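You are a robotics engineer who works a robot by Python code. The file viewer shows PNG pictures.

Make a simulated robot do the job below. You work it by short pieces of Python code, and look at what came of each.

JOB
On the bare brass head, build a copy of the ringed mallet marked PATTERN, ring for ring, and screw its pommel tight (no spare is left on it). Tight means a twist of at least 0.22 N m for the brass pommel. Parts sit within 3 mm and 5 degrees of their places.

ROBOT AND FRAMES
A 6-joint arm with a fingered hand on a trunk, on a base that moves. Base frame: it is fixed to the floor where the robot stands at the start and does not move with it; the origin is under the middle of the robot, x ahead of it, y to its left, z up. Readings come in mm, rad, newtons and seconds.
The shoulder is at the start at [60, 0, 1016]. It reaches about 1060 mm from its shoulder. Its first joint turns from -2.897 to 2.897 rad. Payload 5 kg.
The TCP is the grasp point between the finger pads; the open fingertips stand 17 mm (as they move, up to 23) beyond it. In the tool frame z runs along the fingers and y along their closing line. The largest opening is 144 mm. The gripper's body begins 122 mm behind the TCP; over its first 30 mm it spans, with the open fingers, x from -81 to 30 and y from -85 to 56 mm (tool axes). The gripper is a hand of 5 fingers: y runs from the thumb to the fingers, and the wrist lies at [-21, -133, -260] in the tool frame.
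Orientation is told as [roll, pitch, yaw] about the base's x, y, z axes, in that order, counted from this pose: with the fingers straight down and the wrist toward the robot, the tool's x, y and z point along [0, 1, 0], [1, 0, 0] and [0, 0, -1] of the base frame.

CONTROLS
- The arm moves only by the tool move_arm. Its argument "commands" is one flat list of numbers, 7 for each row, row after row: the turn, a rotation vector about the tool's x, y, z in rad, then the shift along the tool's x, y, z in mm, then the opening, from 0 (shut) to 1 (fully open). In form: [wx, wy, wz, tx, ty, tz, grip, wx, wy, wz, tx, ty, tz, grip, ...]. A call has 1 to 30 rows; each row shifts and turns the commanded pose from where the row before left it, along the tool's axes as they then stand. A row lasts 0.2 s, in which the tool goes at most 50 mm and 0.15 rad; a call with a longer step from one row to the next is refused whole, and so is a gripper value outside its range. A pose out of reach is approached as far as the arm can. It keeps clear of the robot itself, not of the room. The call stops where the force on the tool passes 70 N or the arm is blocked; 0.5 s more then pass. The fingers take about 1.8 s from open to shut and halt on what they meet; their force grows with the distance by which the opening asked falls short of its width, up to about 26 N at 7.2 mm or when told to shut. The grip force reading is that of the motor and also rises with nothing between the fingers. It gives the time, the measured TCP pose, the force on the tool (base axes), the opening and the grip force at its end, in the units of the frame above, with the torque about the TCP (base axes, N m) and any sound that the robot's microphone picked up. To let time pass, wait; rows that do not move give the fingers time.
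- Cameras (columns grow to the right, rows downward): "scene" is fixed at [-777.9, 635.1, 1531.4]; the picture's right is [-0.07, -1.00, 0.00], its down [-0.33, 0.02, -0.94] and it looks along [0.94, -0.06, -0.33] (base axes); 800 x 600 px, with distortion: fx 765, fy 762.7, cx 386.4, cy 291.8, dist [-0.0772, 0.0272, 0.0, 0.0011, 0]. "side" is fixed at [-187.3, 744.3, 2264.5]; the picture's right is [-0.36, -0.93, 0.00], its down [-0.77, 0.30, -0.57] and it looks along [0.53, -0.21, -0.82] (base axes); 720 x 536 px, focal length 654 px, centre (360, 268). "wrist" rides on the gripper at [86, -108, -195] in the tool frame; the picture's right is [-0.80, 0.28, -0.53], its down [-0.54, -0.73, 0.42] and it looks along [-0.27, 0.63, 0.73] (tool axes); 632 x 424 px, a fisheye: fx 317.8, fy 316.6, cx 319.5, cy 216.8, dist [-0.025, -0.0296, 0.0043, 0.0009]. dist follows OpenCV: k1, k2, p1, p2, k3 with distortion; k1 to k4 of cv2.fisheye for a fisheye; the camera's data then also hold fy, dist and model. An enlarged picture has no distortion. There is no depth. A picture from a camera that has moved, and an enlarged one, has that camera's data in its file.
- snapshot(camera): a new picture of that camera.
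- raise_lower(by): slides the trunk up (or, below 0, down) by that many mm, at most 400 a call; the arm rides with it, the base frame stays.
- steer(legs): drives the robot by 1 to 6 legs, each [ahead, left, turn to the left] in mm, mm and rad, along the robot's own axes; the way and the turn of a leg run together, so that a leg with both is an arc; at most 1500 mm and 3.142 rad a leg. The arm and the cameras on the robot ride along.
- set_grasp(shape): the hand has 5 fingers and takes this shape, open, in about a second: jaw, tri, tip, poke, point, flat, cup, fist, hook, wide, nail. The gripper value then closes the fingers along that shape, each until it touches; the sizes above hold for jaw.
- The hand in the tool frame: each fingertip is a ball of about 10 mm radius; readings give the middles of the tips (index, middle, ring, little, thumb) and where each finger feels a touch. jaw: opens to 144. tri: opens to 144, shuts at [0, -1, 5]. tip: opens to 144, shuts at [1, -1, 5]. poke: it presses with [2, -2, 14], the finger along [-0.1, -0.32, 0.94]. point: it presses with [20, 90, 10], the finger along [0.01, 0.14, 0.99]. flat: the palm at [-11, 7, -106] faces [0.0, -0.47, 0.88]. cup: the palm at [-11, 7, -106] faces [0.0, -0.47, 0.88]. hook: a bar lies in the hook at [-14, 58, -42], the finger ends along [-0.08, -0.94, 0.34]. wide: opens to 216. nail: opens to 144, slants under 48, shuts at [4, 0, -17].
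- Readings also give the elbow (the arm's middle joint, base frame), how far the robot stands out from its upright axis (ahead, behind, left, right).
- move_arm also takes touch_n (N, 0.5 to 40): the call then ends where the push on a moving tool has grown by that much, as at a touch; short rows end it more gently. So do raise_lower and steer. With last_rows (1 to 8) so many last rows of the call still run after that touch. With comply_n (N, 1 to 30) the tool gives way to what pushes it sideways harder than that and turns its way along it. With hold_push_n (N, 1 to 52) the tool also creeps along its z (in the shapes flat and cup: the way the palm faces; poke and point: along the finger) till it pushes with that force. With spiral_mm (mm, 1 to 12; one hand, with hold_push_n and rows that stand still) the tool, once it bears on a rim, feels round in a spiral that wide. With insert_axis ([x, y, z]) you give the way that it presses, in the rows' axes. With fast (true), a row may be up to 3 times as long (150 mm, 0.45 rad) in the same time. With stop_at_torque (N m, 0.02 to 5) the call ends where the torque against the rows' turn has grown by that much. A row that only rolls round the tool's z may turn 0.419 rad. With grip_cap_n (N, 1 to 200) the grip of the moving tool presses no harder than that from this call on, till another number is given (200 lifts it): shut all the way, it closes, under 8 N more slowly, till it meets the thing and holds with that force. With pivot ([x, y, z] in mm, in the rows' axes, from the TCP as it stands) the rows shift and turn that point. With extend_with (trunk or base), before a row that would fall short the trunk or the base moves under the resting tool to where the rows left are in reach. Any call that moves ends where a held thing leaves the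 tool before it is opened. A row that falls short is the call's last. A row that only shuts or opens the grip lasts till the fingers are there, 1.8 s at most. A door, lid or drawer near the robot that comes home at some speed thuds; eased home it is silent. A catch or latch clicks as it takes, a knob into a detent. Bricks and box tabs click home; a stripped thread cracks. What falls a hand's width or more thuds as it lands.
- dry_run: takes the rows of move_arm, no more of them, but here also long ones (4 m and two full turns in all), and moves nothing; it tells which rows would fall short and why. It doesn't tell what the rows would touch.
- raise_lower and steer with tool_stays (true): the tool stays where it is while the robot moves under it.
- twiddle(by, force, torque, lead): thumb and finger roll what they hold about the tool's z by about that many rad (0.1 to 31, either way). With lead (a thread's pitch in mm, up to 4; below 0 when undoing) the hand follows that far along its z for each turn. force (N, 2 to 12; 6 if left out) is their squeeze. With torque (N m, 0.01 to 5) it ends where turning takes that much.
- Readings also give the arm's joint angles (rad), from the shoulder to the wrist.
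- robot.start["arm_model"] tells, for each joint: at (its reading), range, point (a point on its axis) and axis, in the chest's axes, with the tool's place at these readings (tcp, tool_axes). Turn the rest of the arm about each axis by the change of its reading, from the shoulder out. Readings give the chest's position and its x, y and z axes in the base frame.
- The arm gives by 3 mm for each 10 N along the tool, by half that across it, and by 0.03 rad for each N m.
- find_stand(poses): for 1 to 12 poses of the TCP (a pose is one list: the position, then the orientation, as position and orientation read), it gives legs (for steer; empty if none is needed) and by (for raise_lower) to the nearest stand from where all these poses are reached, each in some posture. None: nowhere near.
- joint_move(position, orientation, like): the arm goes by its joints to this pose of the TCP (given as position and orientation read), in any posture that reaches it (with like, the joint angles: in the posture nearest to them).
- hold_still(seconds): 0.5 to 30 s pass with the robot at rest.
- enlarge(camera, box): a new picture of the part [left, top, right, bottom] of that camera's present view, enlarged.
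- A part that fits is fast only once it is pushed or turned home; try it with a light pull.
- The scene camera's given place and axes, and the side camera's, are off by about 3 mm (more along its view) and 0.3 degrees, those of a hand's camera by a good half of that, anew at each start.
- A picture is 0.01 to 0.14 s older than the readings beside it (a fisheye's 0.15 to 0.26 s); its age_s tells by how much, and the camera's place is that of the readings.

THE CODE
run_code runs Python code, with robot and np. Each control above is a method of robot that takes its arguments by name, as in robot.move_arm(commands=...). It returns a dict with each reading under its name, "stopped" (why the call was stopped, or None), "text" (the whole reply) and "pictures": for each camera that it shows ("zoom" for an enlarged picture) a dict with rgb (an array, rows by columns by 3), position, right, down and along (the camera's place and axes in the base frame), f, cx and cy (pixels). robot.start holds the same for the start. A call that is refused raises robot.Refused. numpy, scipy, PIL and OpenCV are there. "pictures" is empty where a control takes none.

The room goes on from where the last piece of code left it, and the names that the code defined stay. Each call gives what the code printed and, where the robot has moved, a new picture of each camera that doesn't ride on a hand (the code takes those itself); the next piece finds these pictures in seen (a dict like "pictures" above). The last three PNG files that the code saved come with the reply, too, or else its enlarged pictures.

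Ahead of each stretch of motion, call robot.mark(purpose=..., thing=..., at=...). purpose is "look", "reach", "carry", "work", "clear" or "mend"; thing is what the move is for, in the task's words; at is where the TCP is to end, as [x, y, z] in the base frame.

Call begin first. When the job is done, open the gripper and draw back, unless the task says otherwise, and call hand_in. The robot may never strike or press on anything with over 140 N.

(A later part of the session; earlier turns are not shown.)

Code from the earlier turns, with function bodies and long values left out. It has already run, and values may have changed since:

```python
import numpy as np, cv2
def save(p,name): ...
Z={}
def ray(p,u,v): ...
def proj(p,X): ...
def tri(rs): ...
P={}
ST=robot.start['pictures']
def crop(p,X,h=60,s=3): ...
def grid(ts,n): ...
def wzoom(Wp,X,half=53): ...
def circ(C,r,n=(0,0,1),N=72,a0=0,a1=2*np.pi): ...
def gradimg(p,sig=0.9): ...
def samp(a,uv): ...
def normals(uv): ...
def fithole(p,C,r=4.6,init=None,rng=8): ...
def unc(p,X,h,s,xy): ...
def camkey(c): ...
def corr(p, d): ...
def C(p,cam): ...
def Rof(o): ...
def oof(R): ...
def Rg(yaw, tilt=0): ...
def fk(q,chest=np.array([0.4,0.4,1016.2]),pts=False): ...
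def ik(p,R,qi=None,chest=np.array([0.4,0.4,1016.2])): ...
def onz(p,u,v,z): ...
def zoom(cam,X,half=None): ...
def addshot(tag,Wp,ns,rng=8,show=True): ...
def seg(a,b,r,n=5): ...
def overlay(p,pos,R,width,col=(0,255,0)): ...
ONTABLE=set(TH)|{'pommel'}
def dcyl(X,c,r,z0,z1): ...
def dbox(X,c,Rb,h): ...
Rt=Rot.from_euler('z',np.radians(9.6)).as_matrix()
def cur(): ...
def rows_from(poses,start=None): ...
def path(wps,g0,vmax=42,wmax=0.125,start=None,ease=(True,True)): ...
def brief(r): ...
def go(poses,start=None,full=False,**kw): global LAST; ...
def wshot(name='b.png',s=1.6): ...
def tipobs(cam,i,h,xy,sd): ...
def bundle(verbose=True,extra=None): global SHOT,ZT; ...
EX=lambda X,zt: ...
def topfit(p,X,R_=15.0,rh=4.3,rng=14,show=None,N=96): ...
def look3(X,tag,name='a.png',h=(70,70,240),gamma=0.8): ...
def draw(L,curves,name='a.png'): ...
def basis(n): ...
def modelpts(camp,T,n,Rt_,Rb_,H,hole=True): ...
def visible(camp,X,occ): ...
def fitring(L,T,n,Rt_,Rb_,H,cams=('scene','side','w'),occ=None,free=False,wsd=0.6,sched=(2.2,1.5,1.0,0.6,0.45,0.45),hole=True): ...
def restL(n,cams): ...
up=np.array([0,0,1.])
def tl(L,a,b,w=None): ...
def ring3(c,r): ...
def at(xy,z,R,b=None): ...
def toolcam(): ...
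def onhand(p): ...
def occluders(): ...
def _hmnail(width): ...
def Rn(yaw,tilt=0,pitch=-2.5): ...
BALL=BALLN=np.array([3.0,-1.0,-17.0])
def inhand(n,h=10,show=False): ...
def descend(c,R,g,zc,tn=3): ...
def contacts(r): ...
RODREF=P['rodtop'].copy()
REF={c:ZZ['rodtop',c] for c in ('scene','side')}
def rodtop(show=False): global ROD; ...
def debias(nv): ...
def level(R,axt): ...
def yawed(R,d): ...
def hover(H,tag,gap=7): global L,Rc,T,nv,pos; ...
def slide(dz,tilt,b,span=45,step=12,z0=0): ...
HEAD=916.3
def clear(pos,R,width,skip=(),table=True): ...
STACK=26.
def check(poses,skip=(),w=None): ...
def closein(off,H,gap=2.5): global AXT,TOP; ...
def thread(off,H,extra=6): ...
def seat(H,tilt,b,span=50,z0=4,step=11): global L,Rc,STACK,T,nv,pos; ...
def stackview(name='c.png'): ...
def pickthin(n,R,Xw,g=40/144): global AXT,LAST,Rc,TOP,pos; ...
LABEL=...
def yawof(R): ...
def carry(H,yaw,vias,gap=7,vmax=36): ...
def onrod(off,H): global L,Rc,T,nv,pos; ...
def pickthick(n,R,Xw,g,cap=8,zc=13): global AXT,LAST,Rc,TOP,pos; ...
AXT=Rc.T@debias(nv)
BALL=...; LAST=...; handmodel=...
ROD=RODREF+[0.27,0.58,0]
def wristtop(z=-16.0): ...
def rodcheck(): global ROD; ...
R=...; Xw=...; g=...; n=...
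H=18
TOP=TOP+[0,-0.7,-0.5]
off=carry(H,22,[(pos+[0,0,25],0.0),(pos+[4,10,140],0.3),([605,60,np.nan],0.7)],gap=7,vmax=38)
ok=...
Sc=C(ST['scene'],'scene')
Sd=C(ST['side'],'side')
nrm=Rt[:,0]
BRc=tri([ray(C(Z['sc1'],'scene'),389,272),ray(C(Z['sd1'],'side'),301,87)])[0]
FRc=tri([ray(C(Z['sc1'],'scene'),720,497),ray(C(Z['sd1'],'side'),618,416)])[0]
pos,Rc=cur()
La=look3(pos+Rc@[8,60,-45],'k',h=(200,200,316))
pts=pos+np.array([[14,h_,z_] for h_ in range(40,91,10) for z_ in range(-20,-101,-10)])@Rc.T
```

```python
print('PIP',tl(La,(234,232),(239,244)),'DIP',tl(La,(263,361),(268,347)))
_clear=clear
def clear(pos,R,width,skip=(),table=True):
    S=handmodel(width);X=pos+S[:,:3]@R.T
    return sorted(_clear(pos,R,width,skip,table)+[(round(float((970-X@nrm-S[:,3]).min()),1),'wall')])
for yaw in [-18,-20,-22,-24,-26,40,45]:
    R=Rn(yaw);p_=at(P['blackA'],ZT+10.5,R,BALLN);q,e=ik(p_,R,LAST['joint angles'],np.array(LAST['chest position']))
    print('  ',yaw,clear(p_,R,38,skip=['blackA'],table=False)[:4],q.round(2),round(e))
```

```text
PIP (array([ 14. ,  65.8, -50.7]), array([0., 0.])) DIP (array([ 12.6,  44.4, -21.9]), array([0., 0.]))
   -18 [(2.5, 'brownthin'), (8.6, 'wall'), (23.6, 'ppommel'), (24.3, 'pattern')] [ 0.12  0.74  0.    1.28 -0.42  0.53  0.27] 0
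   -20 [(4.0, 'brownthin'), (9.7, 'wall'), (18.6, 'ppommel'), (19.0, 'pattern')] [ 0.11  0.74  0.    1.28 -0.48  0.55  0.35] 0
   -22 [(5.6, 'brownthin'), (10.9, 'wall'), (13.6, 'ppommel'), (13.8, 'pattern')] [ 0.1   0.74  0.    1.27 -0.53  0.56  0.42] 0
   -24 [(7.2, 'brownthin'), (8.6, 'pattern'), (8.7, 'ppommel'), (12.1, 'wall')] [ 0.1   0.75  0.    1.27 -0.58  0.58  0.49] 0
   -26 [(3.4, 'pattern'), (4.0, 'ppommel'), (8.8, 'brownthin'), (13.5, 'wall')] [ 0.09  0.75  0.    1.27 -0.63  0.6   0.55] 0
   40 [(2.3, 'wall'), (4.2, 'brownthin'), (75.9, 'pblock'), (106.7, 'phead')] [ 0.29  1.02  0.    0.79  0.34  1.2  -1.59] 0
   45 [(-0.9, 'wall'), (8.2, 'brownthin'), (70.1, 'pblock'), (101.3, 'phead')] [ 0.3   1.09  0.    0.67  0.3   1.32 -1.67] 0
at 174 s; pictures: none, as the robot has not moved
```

```python
pos,Rc=cur();lat=Rc[:,0]*[1,1,0];lat/=np.linalg.norm(lat)
n='blackA';R=Rn(-22);g=39/144
pre=at(P[n],ZT+30,R,BALLN)
robot.mark(purpose='clear',thing=LABEL['redthick']+' on the rod',at=[float(x) for x in pos-lat*45])
ps1=[(pos+[0,0,0.3],Rc,0.28)]
ps=path([(pos-lat*44+[0,0,2],Rc,g),(np.array([770,25,965.]),Rn(0,3),g),(pre+[-14,-4,28],Rn(-18),g),(pre,R,g)],0.28,vmax=38)
if check(ps,skip=['stack',n],w=40)>3:
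    r=go(ps1)
    robot.mark(purpose='reach',thing=LABEL[n],at=[float(x) for x in at(P[n],ZT+10,R,BALLN)])
    r=go(ps);Xw=inhand(n);rodcheck()
    pos,Rc=cur();save(zoom('side',pos+[-40,30,80],half=75),'a.png');save(zoom('scene',pos+[-60,50,100],half=90),'c.png')
```

```text
12 rows; clear [(10.3, 'rod'), (10.4, 'wall'), (11.8, 'ppommel'), (14.9, 'pattern'), (17.2, 'brownthin')] max dq 0.25 ikerr 0.0 min|q6| 0.57 q [ 0.1   0.72  0.    1.26 -0.52  0.6   0.38] end width 39
{'t': 175.2, 'stopped': None, 'position': [632.4, 124.4, 992.7], 'orientation': [0.176, -0.04, 0.378], 'force': [0.2, -0.1, 0.1], 'torque': [0.0, 0.01, 0.0], 'gripper_width': 39.5, 'gripper_force': 0.0}
  index [2.9, 30.1, -15.6] thumb [3.4, -31.4, -18.5] {}
  off target [ 0.  -0.1 -0.1] [0. 0. 0.]
{'t': 178.3, 'stopped': None, 'position': [900.0, 6.3, 872.8], 'orientation': [0.004, -0.044, -0.381], 'force': [0.2, -0.4, 0.2], 'torque': [-0.04, -0.01, 0.01], 'gripper_width': 38.9, 'gripper_force': 0.0}
  index [2.9, 30.1, -15.6] thumb [3.4, -31.4, -18.5] {}
  off target [ 1.2  0.3 -0.2] [ 0.2  -0.1   0.18]
seen [900.3   9.  869.9] vs [898.3   9.5 869.9] 4.66 0.47
  rod scene [-0.6 -0.4] 0.84  rod side [-0.4 -1. ] 0.98  shift [ 0.51 -0.01] res [0.23]
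at 178 s; pictures: scene, side, b.png, a.png, c.png
```

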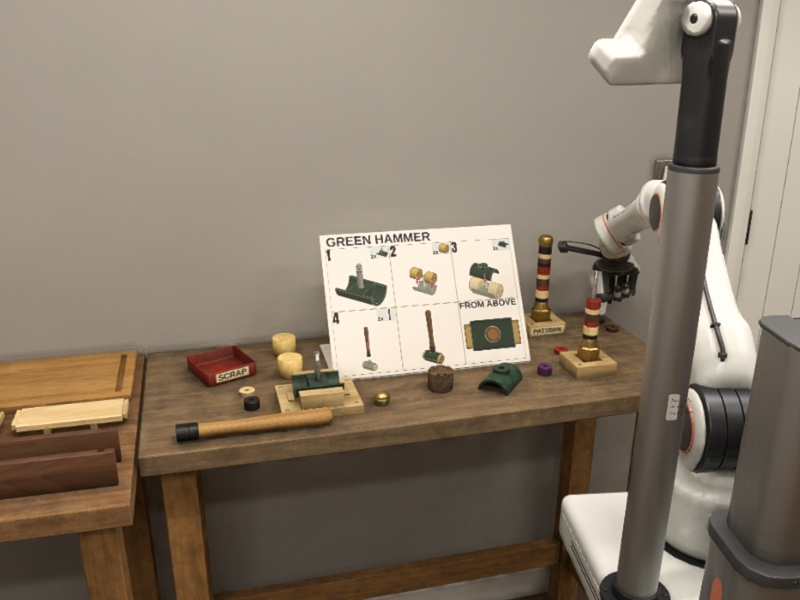

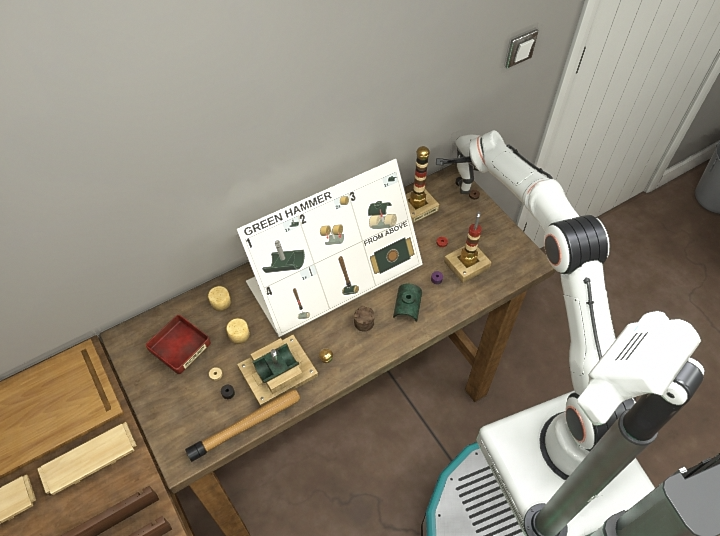

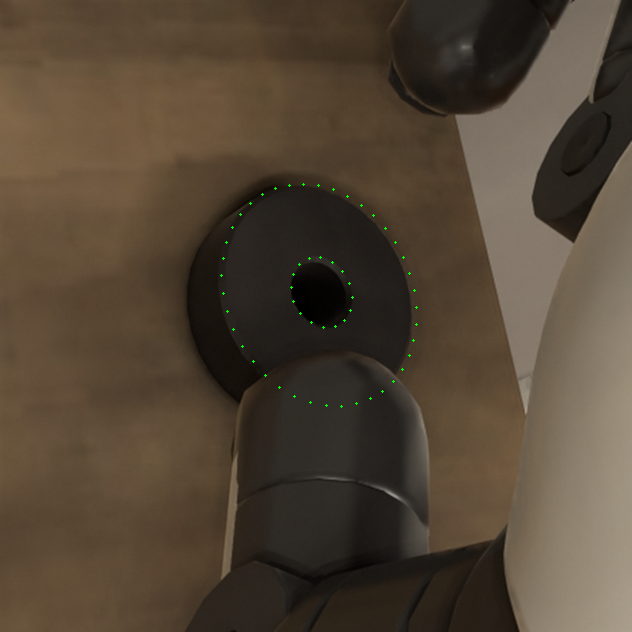

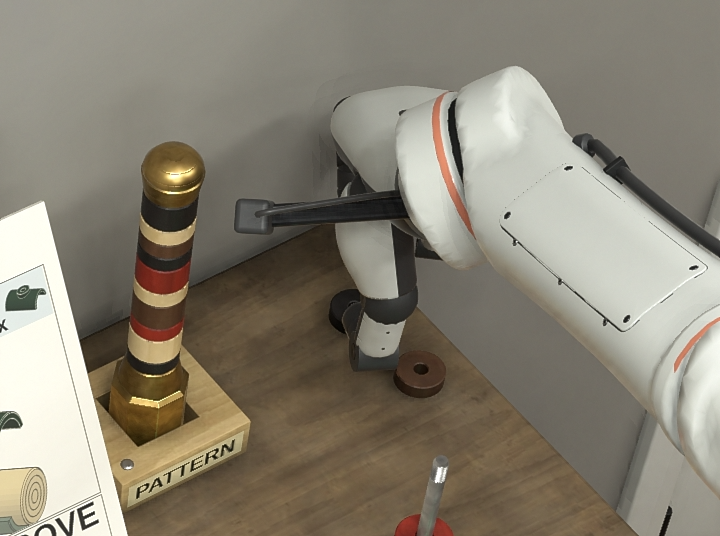

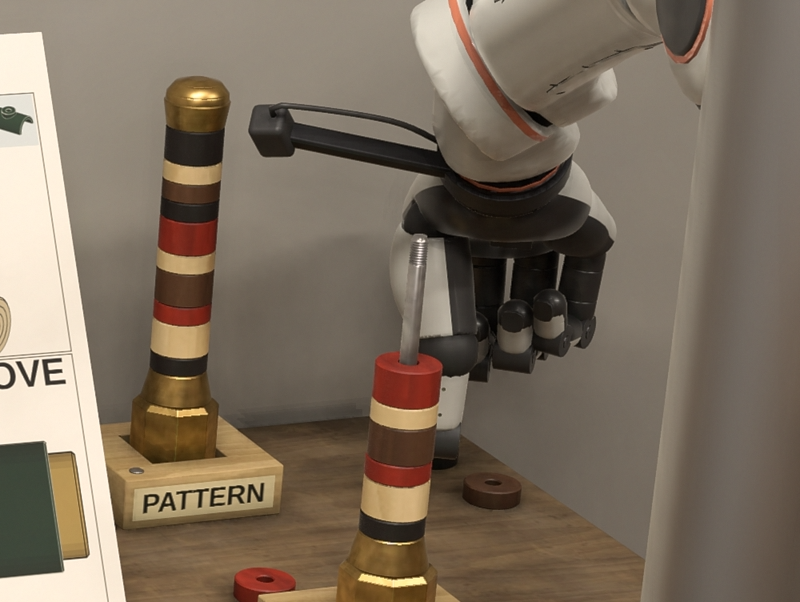

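```python
def pickthin(n,R,Xw,g=40/144):
    global LAST,TOP,AXT,pos,Rc
    r=descend(0.75*Xw+0.25*P[n],R,g,10);contacts(r)
    pos,Rc=cur()
    if (pos+Rc@BALL)[2]-ZT>14: print('too high');return False
    r=robot.move_arm(commands=[0,0,0,0,0,0,0.0]*4,grip_cap_n=5,hold_push_n=5);LAST=r;brief(r);contacts(r)
    pos,Rc=cur()
    robot.mark(purpose='carry',thing=LABEL[n]+' onto the rod',at=[float(x) for x in [*ROD[:2],HEAD+STACK-6]])
    r=go([(pos+[0,0,5],Rc,0),(pos+[0,0,13],Rc,0)]);a=contacts(r)
    pos,Rc=cur();AXT=Rc.T@up
    TOP=wristtop()+[-0.5,-0.3,0.3]
    return r['stopped'] is None and None not in a and np.mean(a)<12
ok=pickthin(n,R,Xw,g);print(ok)
```

```text
{'t': 180.3, 'stopped': "stopped in row 7: the force on the tool changed by as much as was asked; the commanded pose now lies on the row's line, as far along as the tool got", 'position': [900.3, 7.0, 852.8], 'orientation': [-0.008, -0.046, -0.383], 'force': [-0.7, -0.9, -0.1], 'torque': [0.02, 0.02, -0.03], 'gripper_width': 38.7, 'gripper_force': 0.1}
  index [2.9, 30.1, -15.6] thumb [2.2, -30.9, -18.0] {'touch': [None, None, None, None, [1.4, -30.9, -7.2]]}
  off target [0.  1.3 5.3] [-0.48  0.05  0.04]
  no touch 0
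  finger 4 ball h 9.4 touch-ball (tool) [-0.8  0.  10.8] below by deg 84.6
{'t': 182.2, 'stopped': None, 'position': [899.3, 6.8, 853.8], 'orientation': [-0.006, -0.047, -0.382], 'force': [-0.4, 1.5, 5.6], 'torque': [0.04, 0.07, 0.01], 'gripper_width': 24.4, 'gripper_force': 4.7}
  index [4.0, 20.3, -17.1] thumb [2.4, -26.0, -18.9] {'touch': [[2.7, 11.3, -16.1], None, None, None, [1.1, -20.6, -10.3]]}
  finger 0 ball h 11.9 touch-ball (tool) [-1.3 -9.   1. ] below by deg 8.9
  finger 4 ball h 11.5 touch-ball (tool) [-1.3  5.4  8.6] below by deg 54.4
{'t': 183.6, 'stopped': None, 'position': [900.6, 6.2, 864.8], 'orientation': [-0.007, -0.044, -0.383], 'force': [0.6, 1.3, -0.2], 'torque': [-0.02, 0.0, -0.02], 'gripper_width': 23.7, 'gripper_force': 5.3}
  index [4.0, 19.5, -15.4] thumb [3.4, -26.1, -17.9] {'touch': [[4.4, 12.0, -16.3], None, None, None, [0.7, -16.9, -17.8]]}
  off target [ 1.3 -0.6 -2. ] [ 0.01  0.18 -0.06]
  finger 0 ball h 21.1 touch-ball (tool) [ 0.4 -7.5 -0.9] below by deg -4.3
  finger 4 ball h 21.6 touch-ball (tool) [-2.7  9.2  0.1] below by deg -1.9
top in tool [  1.4  -0.2 -16. ] 0.45
True
at 184 s; pictures: scene, side, b.png
```

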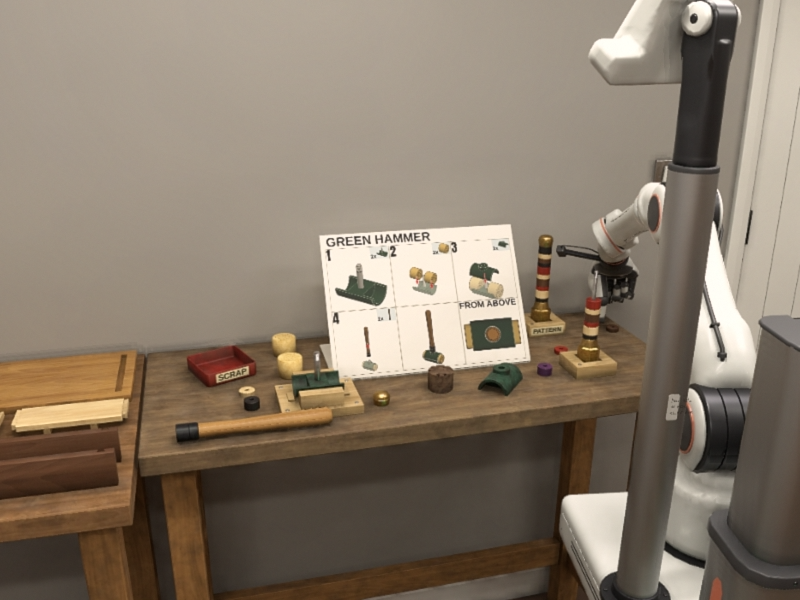

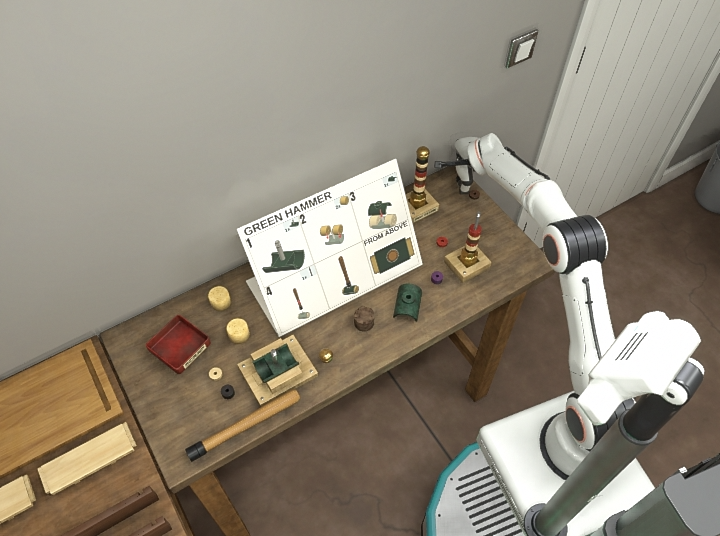

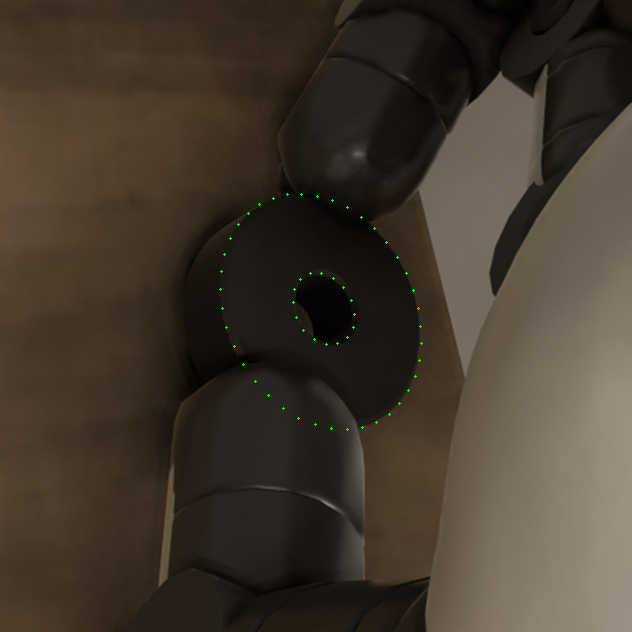

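```python
ONTABLE.discard(n);H=10
off=carry(H,20,[(pos+[-8,-2,35],0.05),(pos+[-70,10,140],0.35),([715,80,np.nan],0.8)],gap=7,vmax=38)
if off is not None:
    ok=onrod(off,H);print(ok)
    if ok: r=seat(10,8,[3.0,-1.5,-16.0],span=22,z0=0)
```

```text
part-rod 7.0
13 rows; clear [(10.4, 'rod'), (10.8, 'ppommel'), (13.1, 'pattern'), (13.2, 'wall'), (16.3, 'brownthin')] max dq 0.16 ikerr 0.0 min|q6| 0.61 q [ 0.13 -0.13  0.    1.9   0.18  0.92 -0.93] end width 24
{'t': 186.7, 'stopped': None, 'position': [633.6, 123.6, 1076.2], 'orientation': [-0.012, -0.047, 0.349], 'force': [-0.2, 0.2, -0.6], 'torque': [0.01, -0.01, 0.0], 'gripper_width': 23.5, 'gripper_force': 5.0}
  index [4.0, 19.5, -15.4] thumb [3.4, -26.1, -17.9] {'touch': [[4.2, 11.5, -16.1], None, None, None, [0.4, -16.6, -16.0]]}
  off target [-0.6  1.1 -1.3] [-0.21 -0.26 -0.02]
  finger 0 ball h 232.5 touch-ball (tool) [ 0.2 -8.  -0.7] below by deg -2.3
  finger 4 ball h 232.9 touch-ball (tool) [-3.   9.5  1.9] below by deg 8.0
top [ 632.06  123.12 1091.8 ] lean deg [-3.91 -1.39] dims [14.9  14.79  9.9 ] wrist off [ 1.15  0.15 -1.63] n [53, 76, 58] med 0.46
rod - ring bottom [ 0.12 -0.31 -5.67]
{'t': 187.6, 'stopped': None, 'position': [632.4, 123.7, 1076.2], 'orientation': [-0.009, 0.015, 0.35], 'force': [0.2, 1.3, 4.0], 'torque': [-0.04, 0.0, 0.0], 'gripper_width': 20.7, 'gripper_force': 4.8}
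  index [4.1, 18.9, -16.2] thumb [3.7, -23.7, -17.7] {'touch': [[0.1, 12.3, -8.8], None, None, None, [-0.2, -15.7, -8.5]]}
  off target [-1.   0.6  3.2] [0.44 0.29 0.04]
top [ 630.99  121.8  1089.98] lean deg [ 1.15 -3.49] dims [14.9 14.8  9.9] wrist off [-0.22  0.06 -0.05] n [16, 75, 19] med 0.48
rod - ring bottom [ 2.07  0.65 -3.85]
not lined up
False
at 188 s; pictures: scene, side, a.png
```

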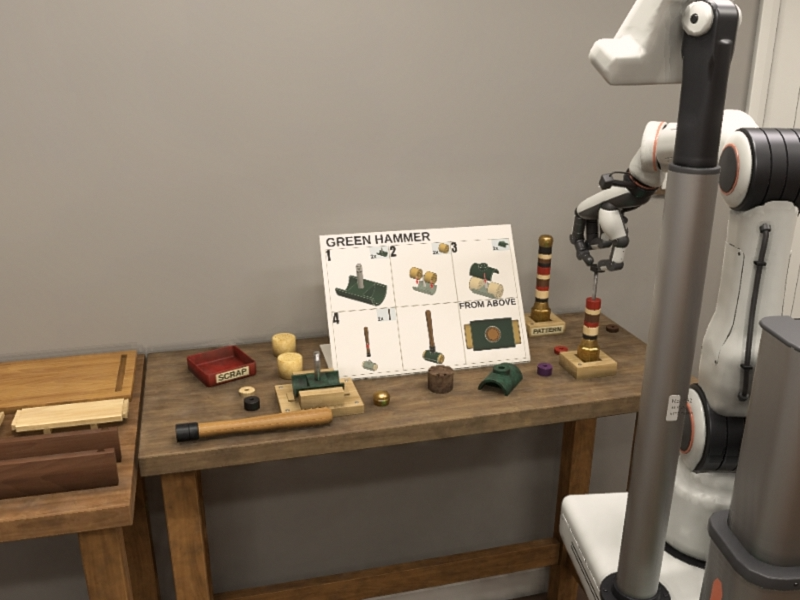

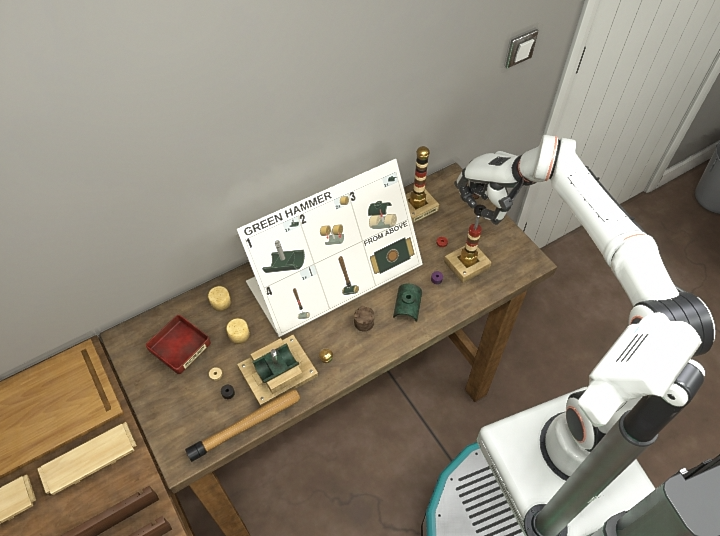

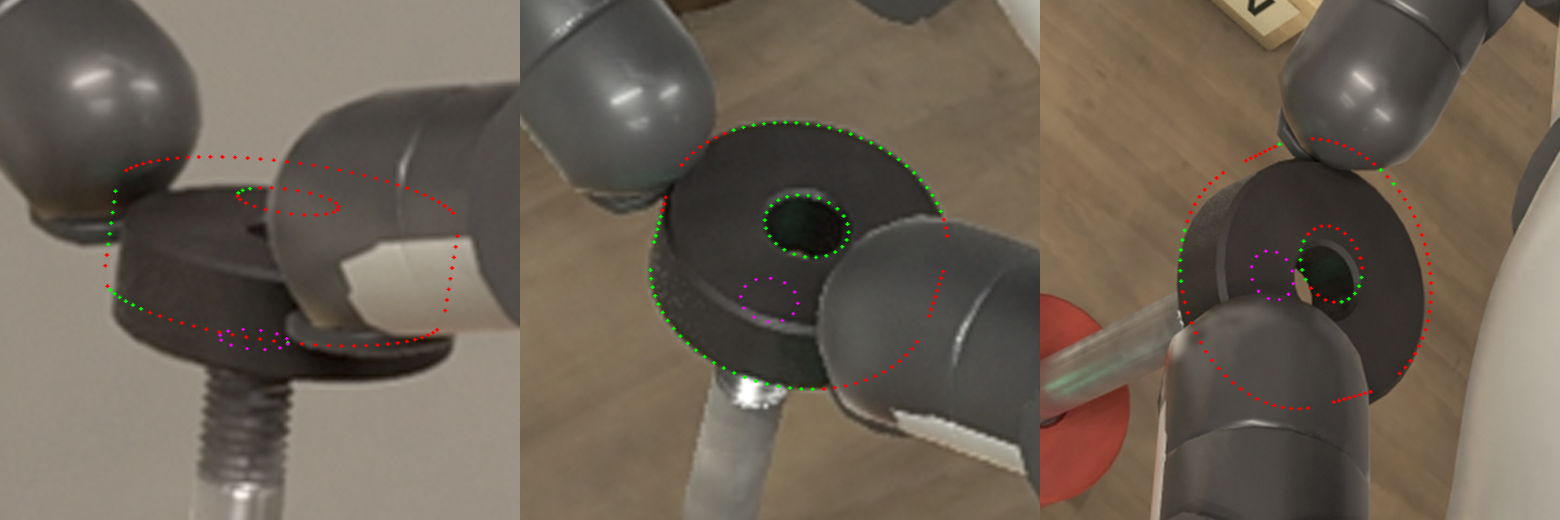

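```python
pos,Rc=cur()
L=look3(ROD+[0,0,5],'h',h=(60,60,200),gamma=0.6)
T,nv,_=fitring(L,ROD+[2,-3,9.8],np.array([0.02,-0.1,1.]),14.9,14.8,9.9,occ=occluders(),wsd=1.5,sched=(3,2.2,1.5,1,.7,.5,.45))
print('bottom - rod',(T-10*nv-ROD).round(2),'top in tool',((T-pos)@Rc).round(1),'axis in tool',(Rc.T@nv).round(3),'rod in tool',((ROD-pos)@Rc).round(1))
print(LAST['text'])
```

```text
top [ 633.68  119.82 1085.98] lean deg [ 0.12 -2.6 ] dims [14.9  14.79  9.9 ] wrist off [-2.1   0.06 -0.52] n [46, 74, 50] med 0.44
bottom - rod [ 0.94 -2.8  -0.17] top in tool [-4.2 -0.3 -9.7] axis in tool [-0.052 -0.029 -0.998] rod in tool [-0.7  0.1  0.1]
t: 187.6
position: [632.4, 123.7, 1076.2]
orientation: [-0.009, 0.015, 0.35]
force: [0.2, 1.3, 4.0]
torque: [-0.04, 0.0, 0.0]
gripper_width: 20.7
gripper_force: 4.8
shape: nail
fingertips: [[4.1, 18.9, -16.2], [-12.5, -4.7, -80.8], [-36.2, -7.1, -91.1], [-52.1, -8.9, -97.7], [3.7, -23.7, -17.7]]
touch: [[0.1, 12.3, -8.8], -, -, -, [-0.2, -15.7, -8.5]]
joint angles: [0.112, -0.101, 0.0, 1.848, 0.089, 0.983, -0.885]
elbow: [107.7, 106.9, 1371.3]
joints allow a turn about the tool's z of: [2.618, -1.571]
trunk travel left (down, up): [-425.0, 165.0]
robot x, y, heading: [47.2, 106.9, 0.004]
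stands out: [664.0, 319.0, 319.0, 319.0]
chest position: [46.3, 106.6, 1016.3]
chest axes: [[1.0, 0.0018, -0.0005], [-0.0018, 1.0, -0.0004], [0.0005, 0.0004, 1.0]]
at 188 s; pictures: a.png
```

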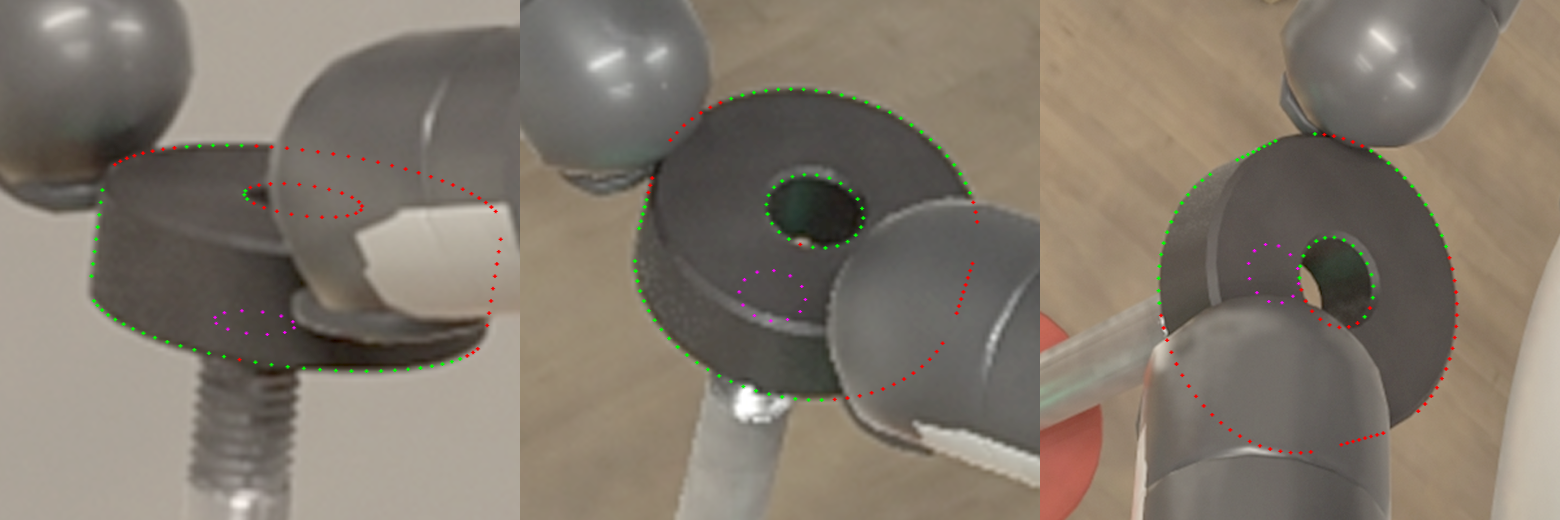

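```python
robot.mark(purpose='mend',thing=LABEL[n]+': bring its hole over the rod tip',at=[float(x) for x in pos+[-0.9,2.8,1]])
off=ROD-(T-10*nv);d=np.array([off[0],off[1],0])
r=go([(pos+[0,0,0.9],Rc,0),(pos+d*0.35+[0,0,1.2],Rc,0),(pos+d*0.7+[0,0,1.2],Rc,0),(pos+d+[0,0,1.0],Rc,0)]);contacts(r)
pos,Rc=cur()
L=look3(ROD+[0,0,5],'h',h=(60,60,200),gamma=0.6)
T,nv,_=fitring(L,T+d*0.8,nv,14.9,14.8,9.9,occ=occluders(),wsd=1.5,sched=(3,2.2,1.5,1,.7,.5,.45))
print('bottom - rod',(T-10*nv-ROD).round(2),'top in tool',((T-pos)@Rc).round(1))
```

```text
{'t': 188.5, 'stopped': None, 'position': [631.9, 124.6, 1076.7], 'orientation': [-0.009, 0.015, 0.35], 'force': [0.8, -0.4, 3.0], 'torque': [0.03, -0.02, 0.0], 'gripper_width': 20.6, 'gripper_force': 4.3}
  index [4.1, 18.9, -16.2] thumb [3.7, -23.7, -17.7] {'touch': [[-1.0, 12.1, -8.8], None, None, None, [-1.2, -16.0, -8.0]]}
  off target [ 0.4 -1.9 -0.5] [0. 0. 0.]
  finger 0 ball h 232.7 touch-ball (tool) [-5.1 -6.8  7.4] below by deg 40.0
  finger 4 ball h 234.8 touch-ball (tool) [-4.9  7.7  9.7] below by deg 47.2
top [ 632.45  121.89 1086.27] lean deg [-1.72  1.37] dims [14.89 14.68  9.9 ] wrist off [ 0.07  1.06 -1.12] n [50, 76, 53] med 0.41
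bottom - rod [ 0.03 -1.43  0.12] top in tool [-2.8 -0.6 -9.5]
at 189 s; pictures: scene, side, a.png
```

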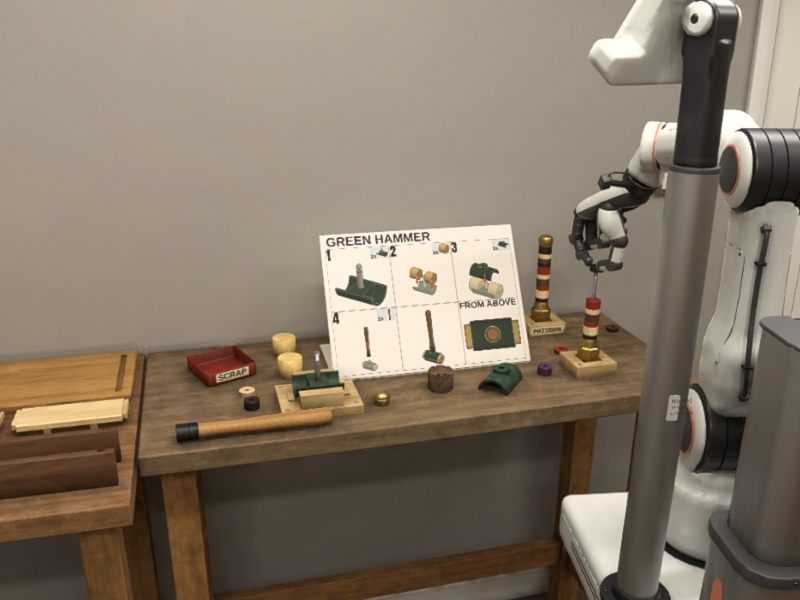

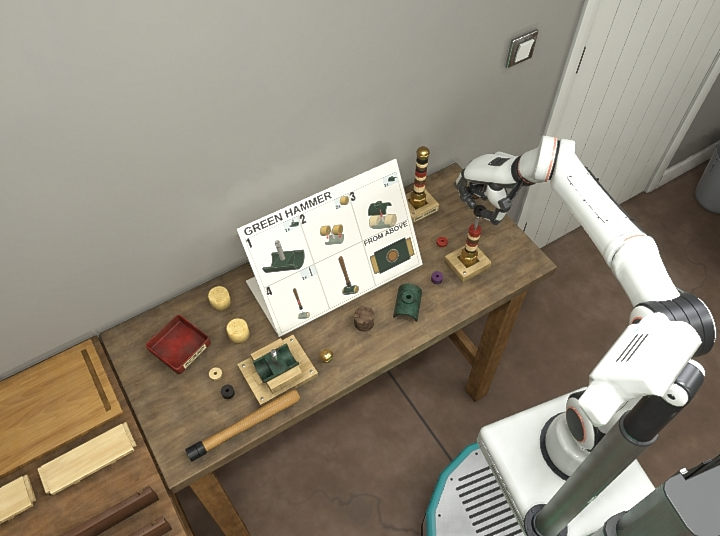

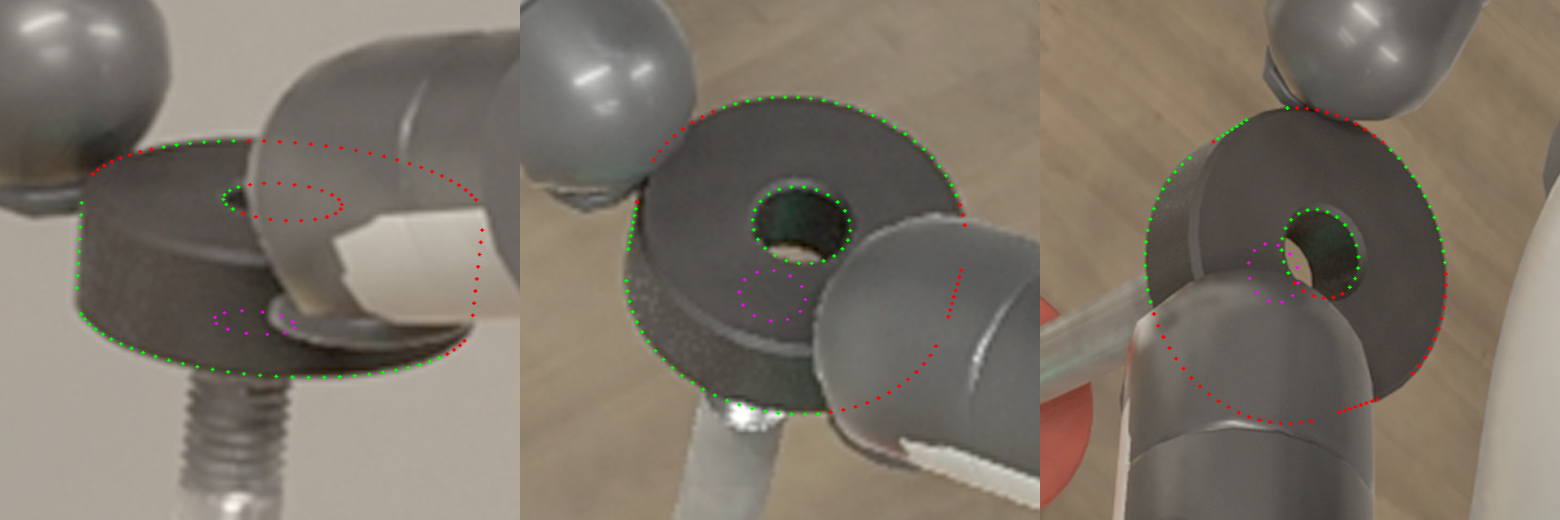

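```python
r=go([(pos+[0,0,0.8],Rc,0),(pos+[0,0,1.6],Rc,0),(pos+[0,0.4,2.0],Rc,0),(pos+[0,0.4,2.0],Rc,0)]);contacts(r)
pos,Rc=cur()
L=look3(ROD+[0,0,3],'h',h=(60,60,200),gamma=0.6)
T,nv,_=fitring(L,T+[0,0.3,1],nv,14.9,14.8,9.9,occ=occluders(),wsd=1.5,sched=(3,2.2,1.5,1,.7,.5,.45))
print('bottom - rod',(T-10*nv-ROD).round(2),'top in tool',((T-pos)@Rc).round(1))
def rodside(L,cams=('scene','side'),zs=(-30,-16)):
    """sideways shift of the rod's shank in each view, against its first place"""
    A=[];b=[]
    for c in cams:
        out=[]
        for p in (C(REF[c],c),L[c]):
            X=np.array([RODREF+[0,0,z] for z in np.linspace(*zs,15)]);uv=proj(p,X);t=uv[-1]-uv[0];t/=np.linalg.norm(t);nn=np.array([-t[1],t[0]])
            ppm=p['f']/((RODREF-p['position'])@p['along']);ss=np.arange(-8,8.01,.05);gx,gy=gradimg(p,0.8)
            q=uv[:,None]+ss[None,:,None]*ppm*nn;g=np.linalg.norm(samp(gx,q)*nn[0]+samp(gy,q)*nn[1],axis=-1).mean(0)
            sc=[np.sqrt(np.interp(d-4,ss,g)*np.interp(d+4,ss,g)) for d in np.arange(-3,3,.05)];out.append(np.arange(-3,3,.05)[np.argmax(sc)])
        J=np.array([(proj(p,RODREF+e)[0]-proj(p,RODREF)[0])@nn/ppm for e in np.eye(3)[:2]]);print(' ',c,'shift',round(out[1]-out[0],2),'dir',J.round(2),'expected',round(J@(ROD-RODREF)[:2],2))
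rodside(L)
```

```text
{'t': 189.4, 'stopped': None, 'position': [632.1, 126.6, 1076.7], 'orientation': [-0.009, 0.015, 0.35], 'force': [-0.4, -0.2, -0.5], 'torque': [-0.01, 0.01, -0.02], 'gripper_width': 19.4, 'gripper_force': 4.6}
  index [4.1, 18.9, -16.2] thumb [3.7, -23.7, -17.7] {'touch': [[-1.8, 12.3, -7.9], None, None, None, [-2.9, -16.8, -6.8]]}
  off target [ 0.2  1.6 -2. ] [0. 0. 0.]
  finger 0 ball h 232.7 touch-ball (tool) [-5.9 -6.6  8.3] below by deg 42.2
  finger 4 ball h 234.8 touch-ball (tool) [-6.6  6.9 10.9] below by deg 49.0
top [ 632.85  123.11 1086.23] lean deg [-1.35  4.8 ] dims [14.9  14.79  9.9 ] wrist off [-0.68  1.14 -0.06] n [48, 76, 50] med 0.32
bottom - rod [ 0.37 -0.8   0.11] top in tool [-3.6 -0.6 -9.5]
  scene shift -0.25 dir [-0.35 -0.97] expected -0.17
  side shift -0.35 dir [-0.61 -0.81] expected -0.3
at 189 s; pictures: scene, side, a.png
```

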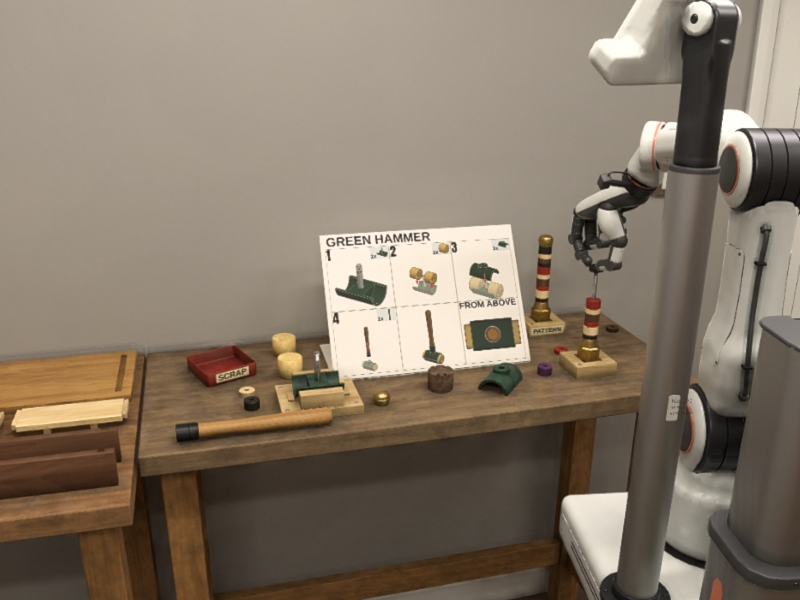

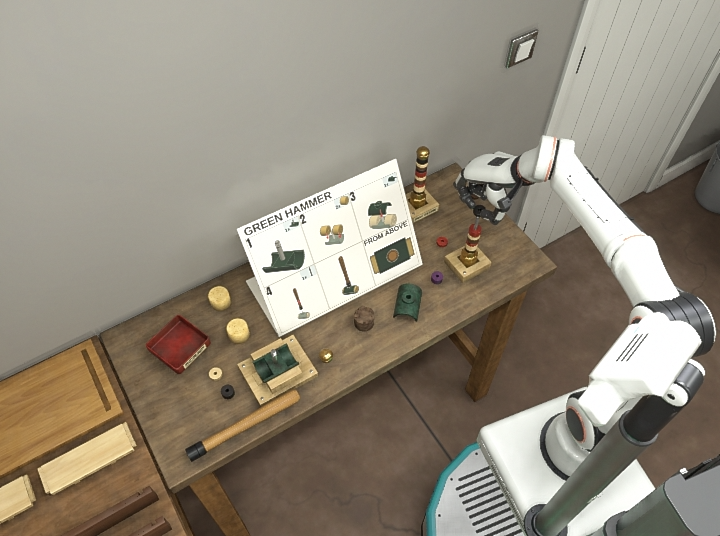

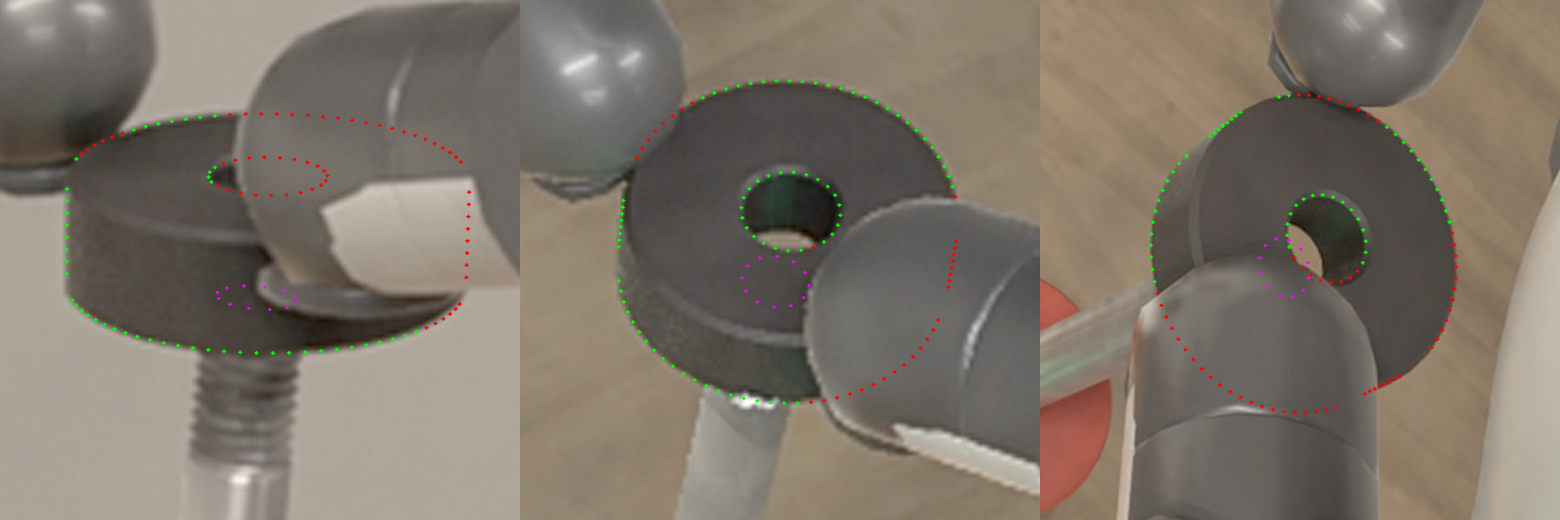

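```python
p1=pos+[-0.3,0.6,0]
r=go([(p1+[0,0,-z],Rc,0) for z in (0.2,1.2,2.4,3.8,5.5)]);contacts(r)
pos,Rc=cur()
L=look3(ROD+[0,0,0],'h',h=(60,60,200),gamma=0.6)
T,nv,_=fitring(L,T+[-0.2,0,-5],up,14.9,14.8,9.9,occ=occluders(),wsd=1.5,sched=(4,3,2.2,1.5,1,.7,.5,.45))
print('bottom - rod',(T-10*nv-ROD).round(2),'top in tool',((T-pos)@Rc).round(1))
```

```text
{'t': 191.0, 'stopped': None, 'position': [630.8, 127.2, 1069.4], 'orientation': [-0.009, 0.015, 0.35], 'force': [0.2, 0.1, -0.3], 'torque': [0.03, -0.01, 0.0], 'gripper_width': 19.4, 'gripper_force': 5.3}
  index [4.1, 18.9, -16.2] thumb [3.7, -24.1, -17.8] {'touch': [[-1.6, 11.9, -8.4], None, None, None, [-1.7, -16.3, -8.9]]}
  off target [-1.   0.  -1.8] [0. 0. 0.]
  finger 0 ball h 225.4 touch-ball (tool) [-5.7 -7.   7.8] below by deg 39.8
  finger 4 ball h 227.6 touch-ball (tool) [-5.4  7.8  8.9] below by deg 43.6
top [ 632.54  123.42 1080.6 ] lean deg [-0.92  4.87] dims [14.9  14.79  9.9 ] wrist off [-0.38  0.95 -0.27] n [37, 75, 52] med 0.39
bottom - rod [-0.02 -0.5  -5.51] top in tool [ -4.2   0.2 -11.2]
at 191 s; pictures: scene, side, a.png
```

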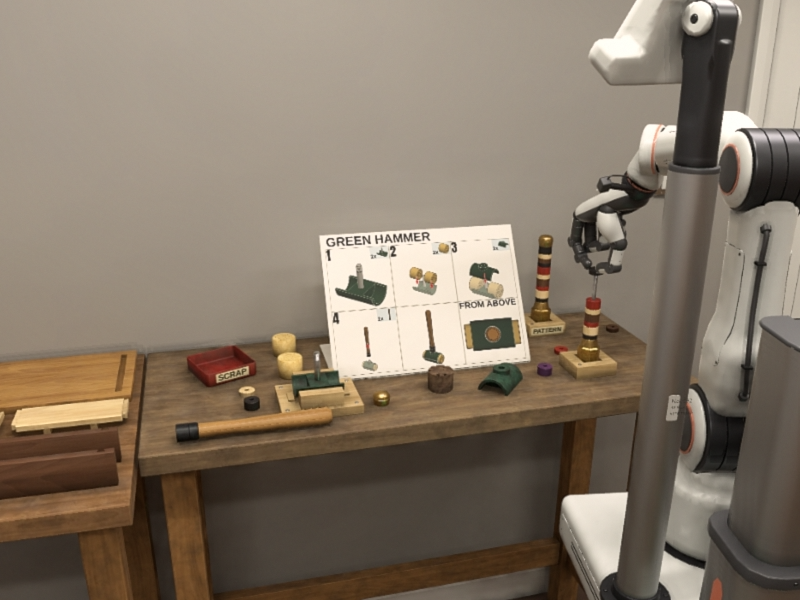

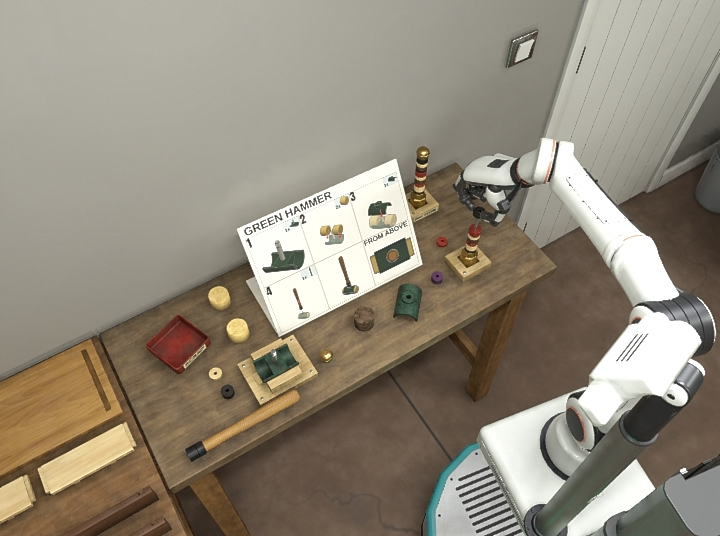

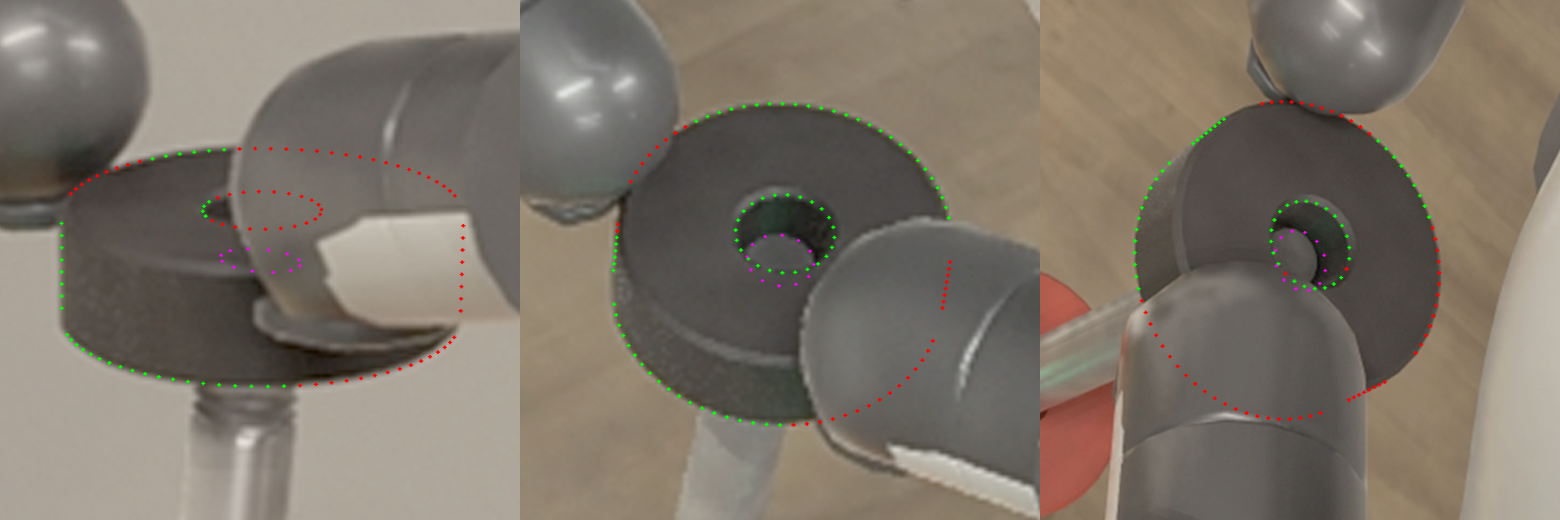

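```python
robot.mark(purpose='carry',thing=LABEL[n]+' down the rod',at=[float(x) for x in [*ROD[:2],HEAD+STACK]])
r=seat(10,16,[-2.5,-2,-8.5],span=19,z0=6,step=6)
```

```text
11 rows; clear [(4.9, 'rod'), (105.7, 'head'), (116.3, 'board'), (133.6, 'ppommel'), (134.0, 'block')] max dq 0.08 ikerr 0.0 min|q6| 0.95 q [ 0.24  0.03  0.    1.9   0.42  1.06 -1.15] end width 24
{'t': 193.6, 'stopped': None, 'position': [631.6, 128.3, 1018.1], 'orientation': [0.265, 0.016, 0.35], 'force': [1.7, 1.0, 0.2], 'torque': [-0.01, 0.01, -0.01], 'gripper_width': 17.9, 'gripper_force': 2.7}
  index [3.1, 17.4, -16.0] thumb [2.3, -23.4, -17.2] {'touch': [[-3.5, 10.9, -6.8], None, None, None, [-2.6, -16.3, -5.7]]}
  off target [ 1.6 -1.   1.8] [-0.32 -0.02 -0.23]
  finger 0 ball h 174.2 touch-ball (tool) [-6.6 -6.5  9.2] below by deg 53.6
  finger 4 ball h 175.8 touch-ball (tool) [-4.9  7.1 11.5] below by deg 60.4
top [ 632.84  122.77 1025.61] lean deg [-1.42 -0.12] dims [14.89 14.8   9.9 ] wrist off [0.04 1.64 0.71] n [50, 46, 29] med 0.45
off seat [ 0.12 -0.31 -0.69]
at 194 s; pictures: scene, side, a.png
```

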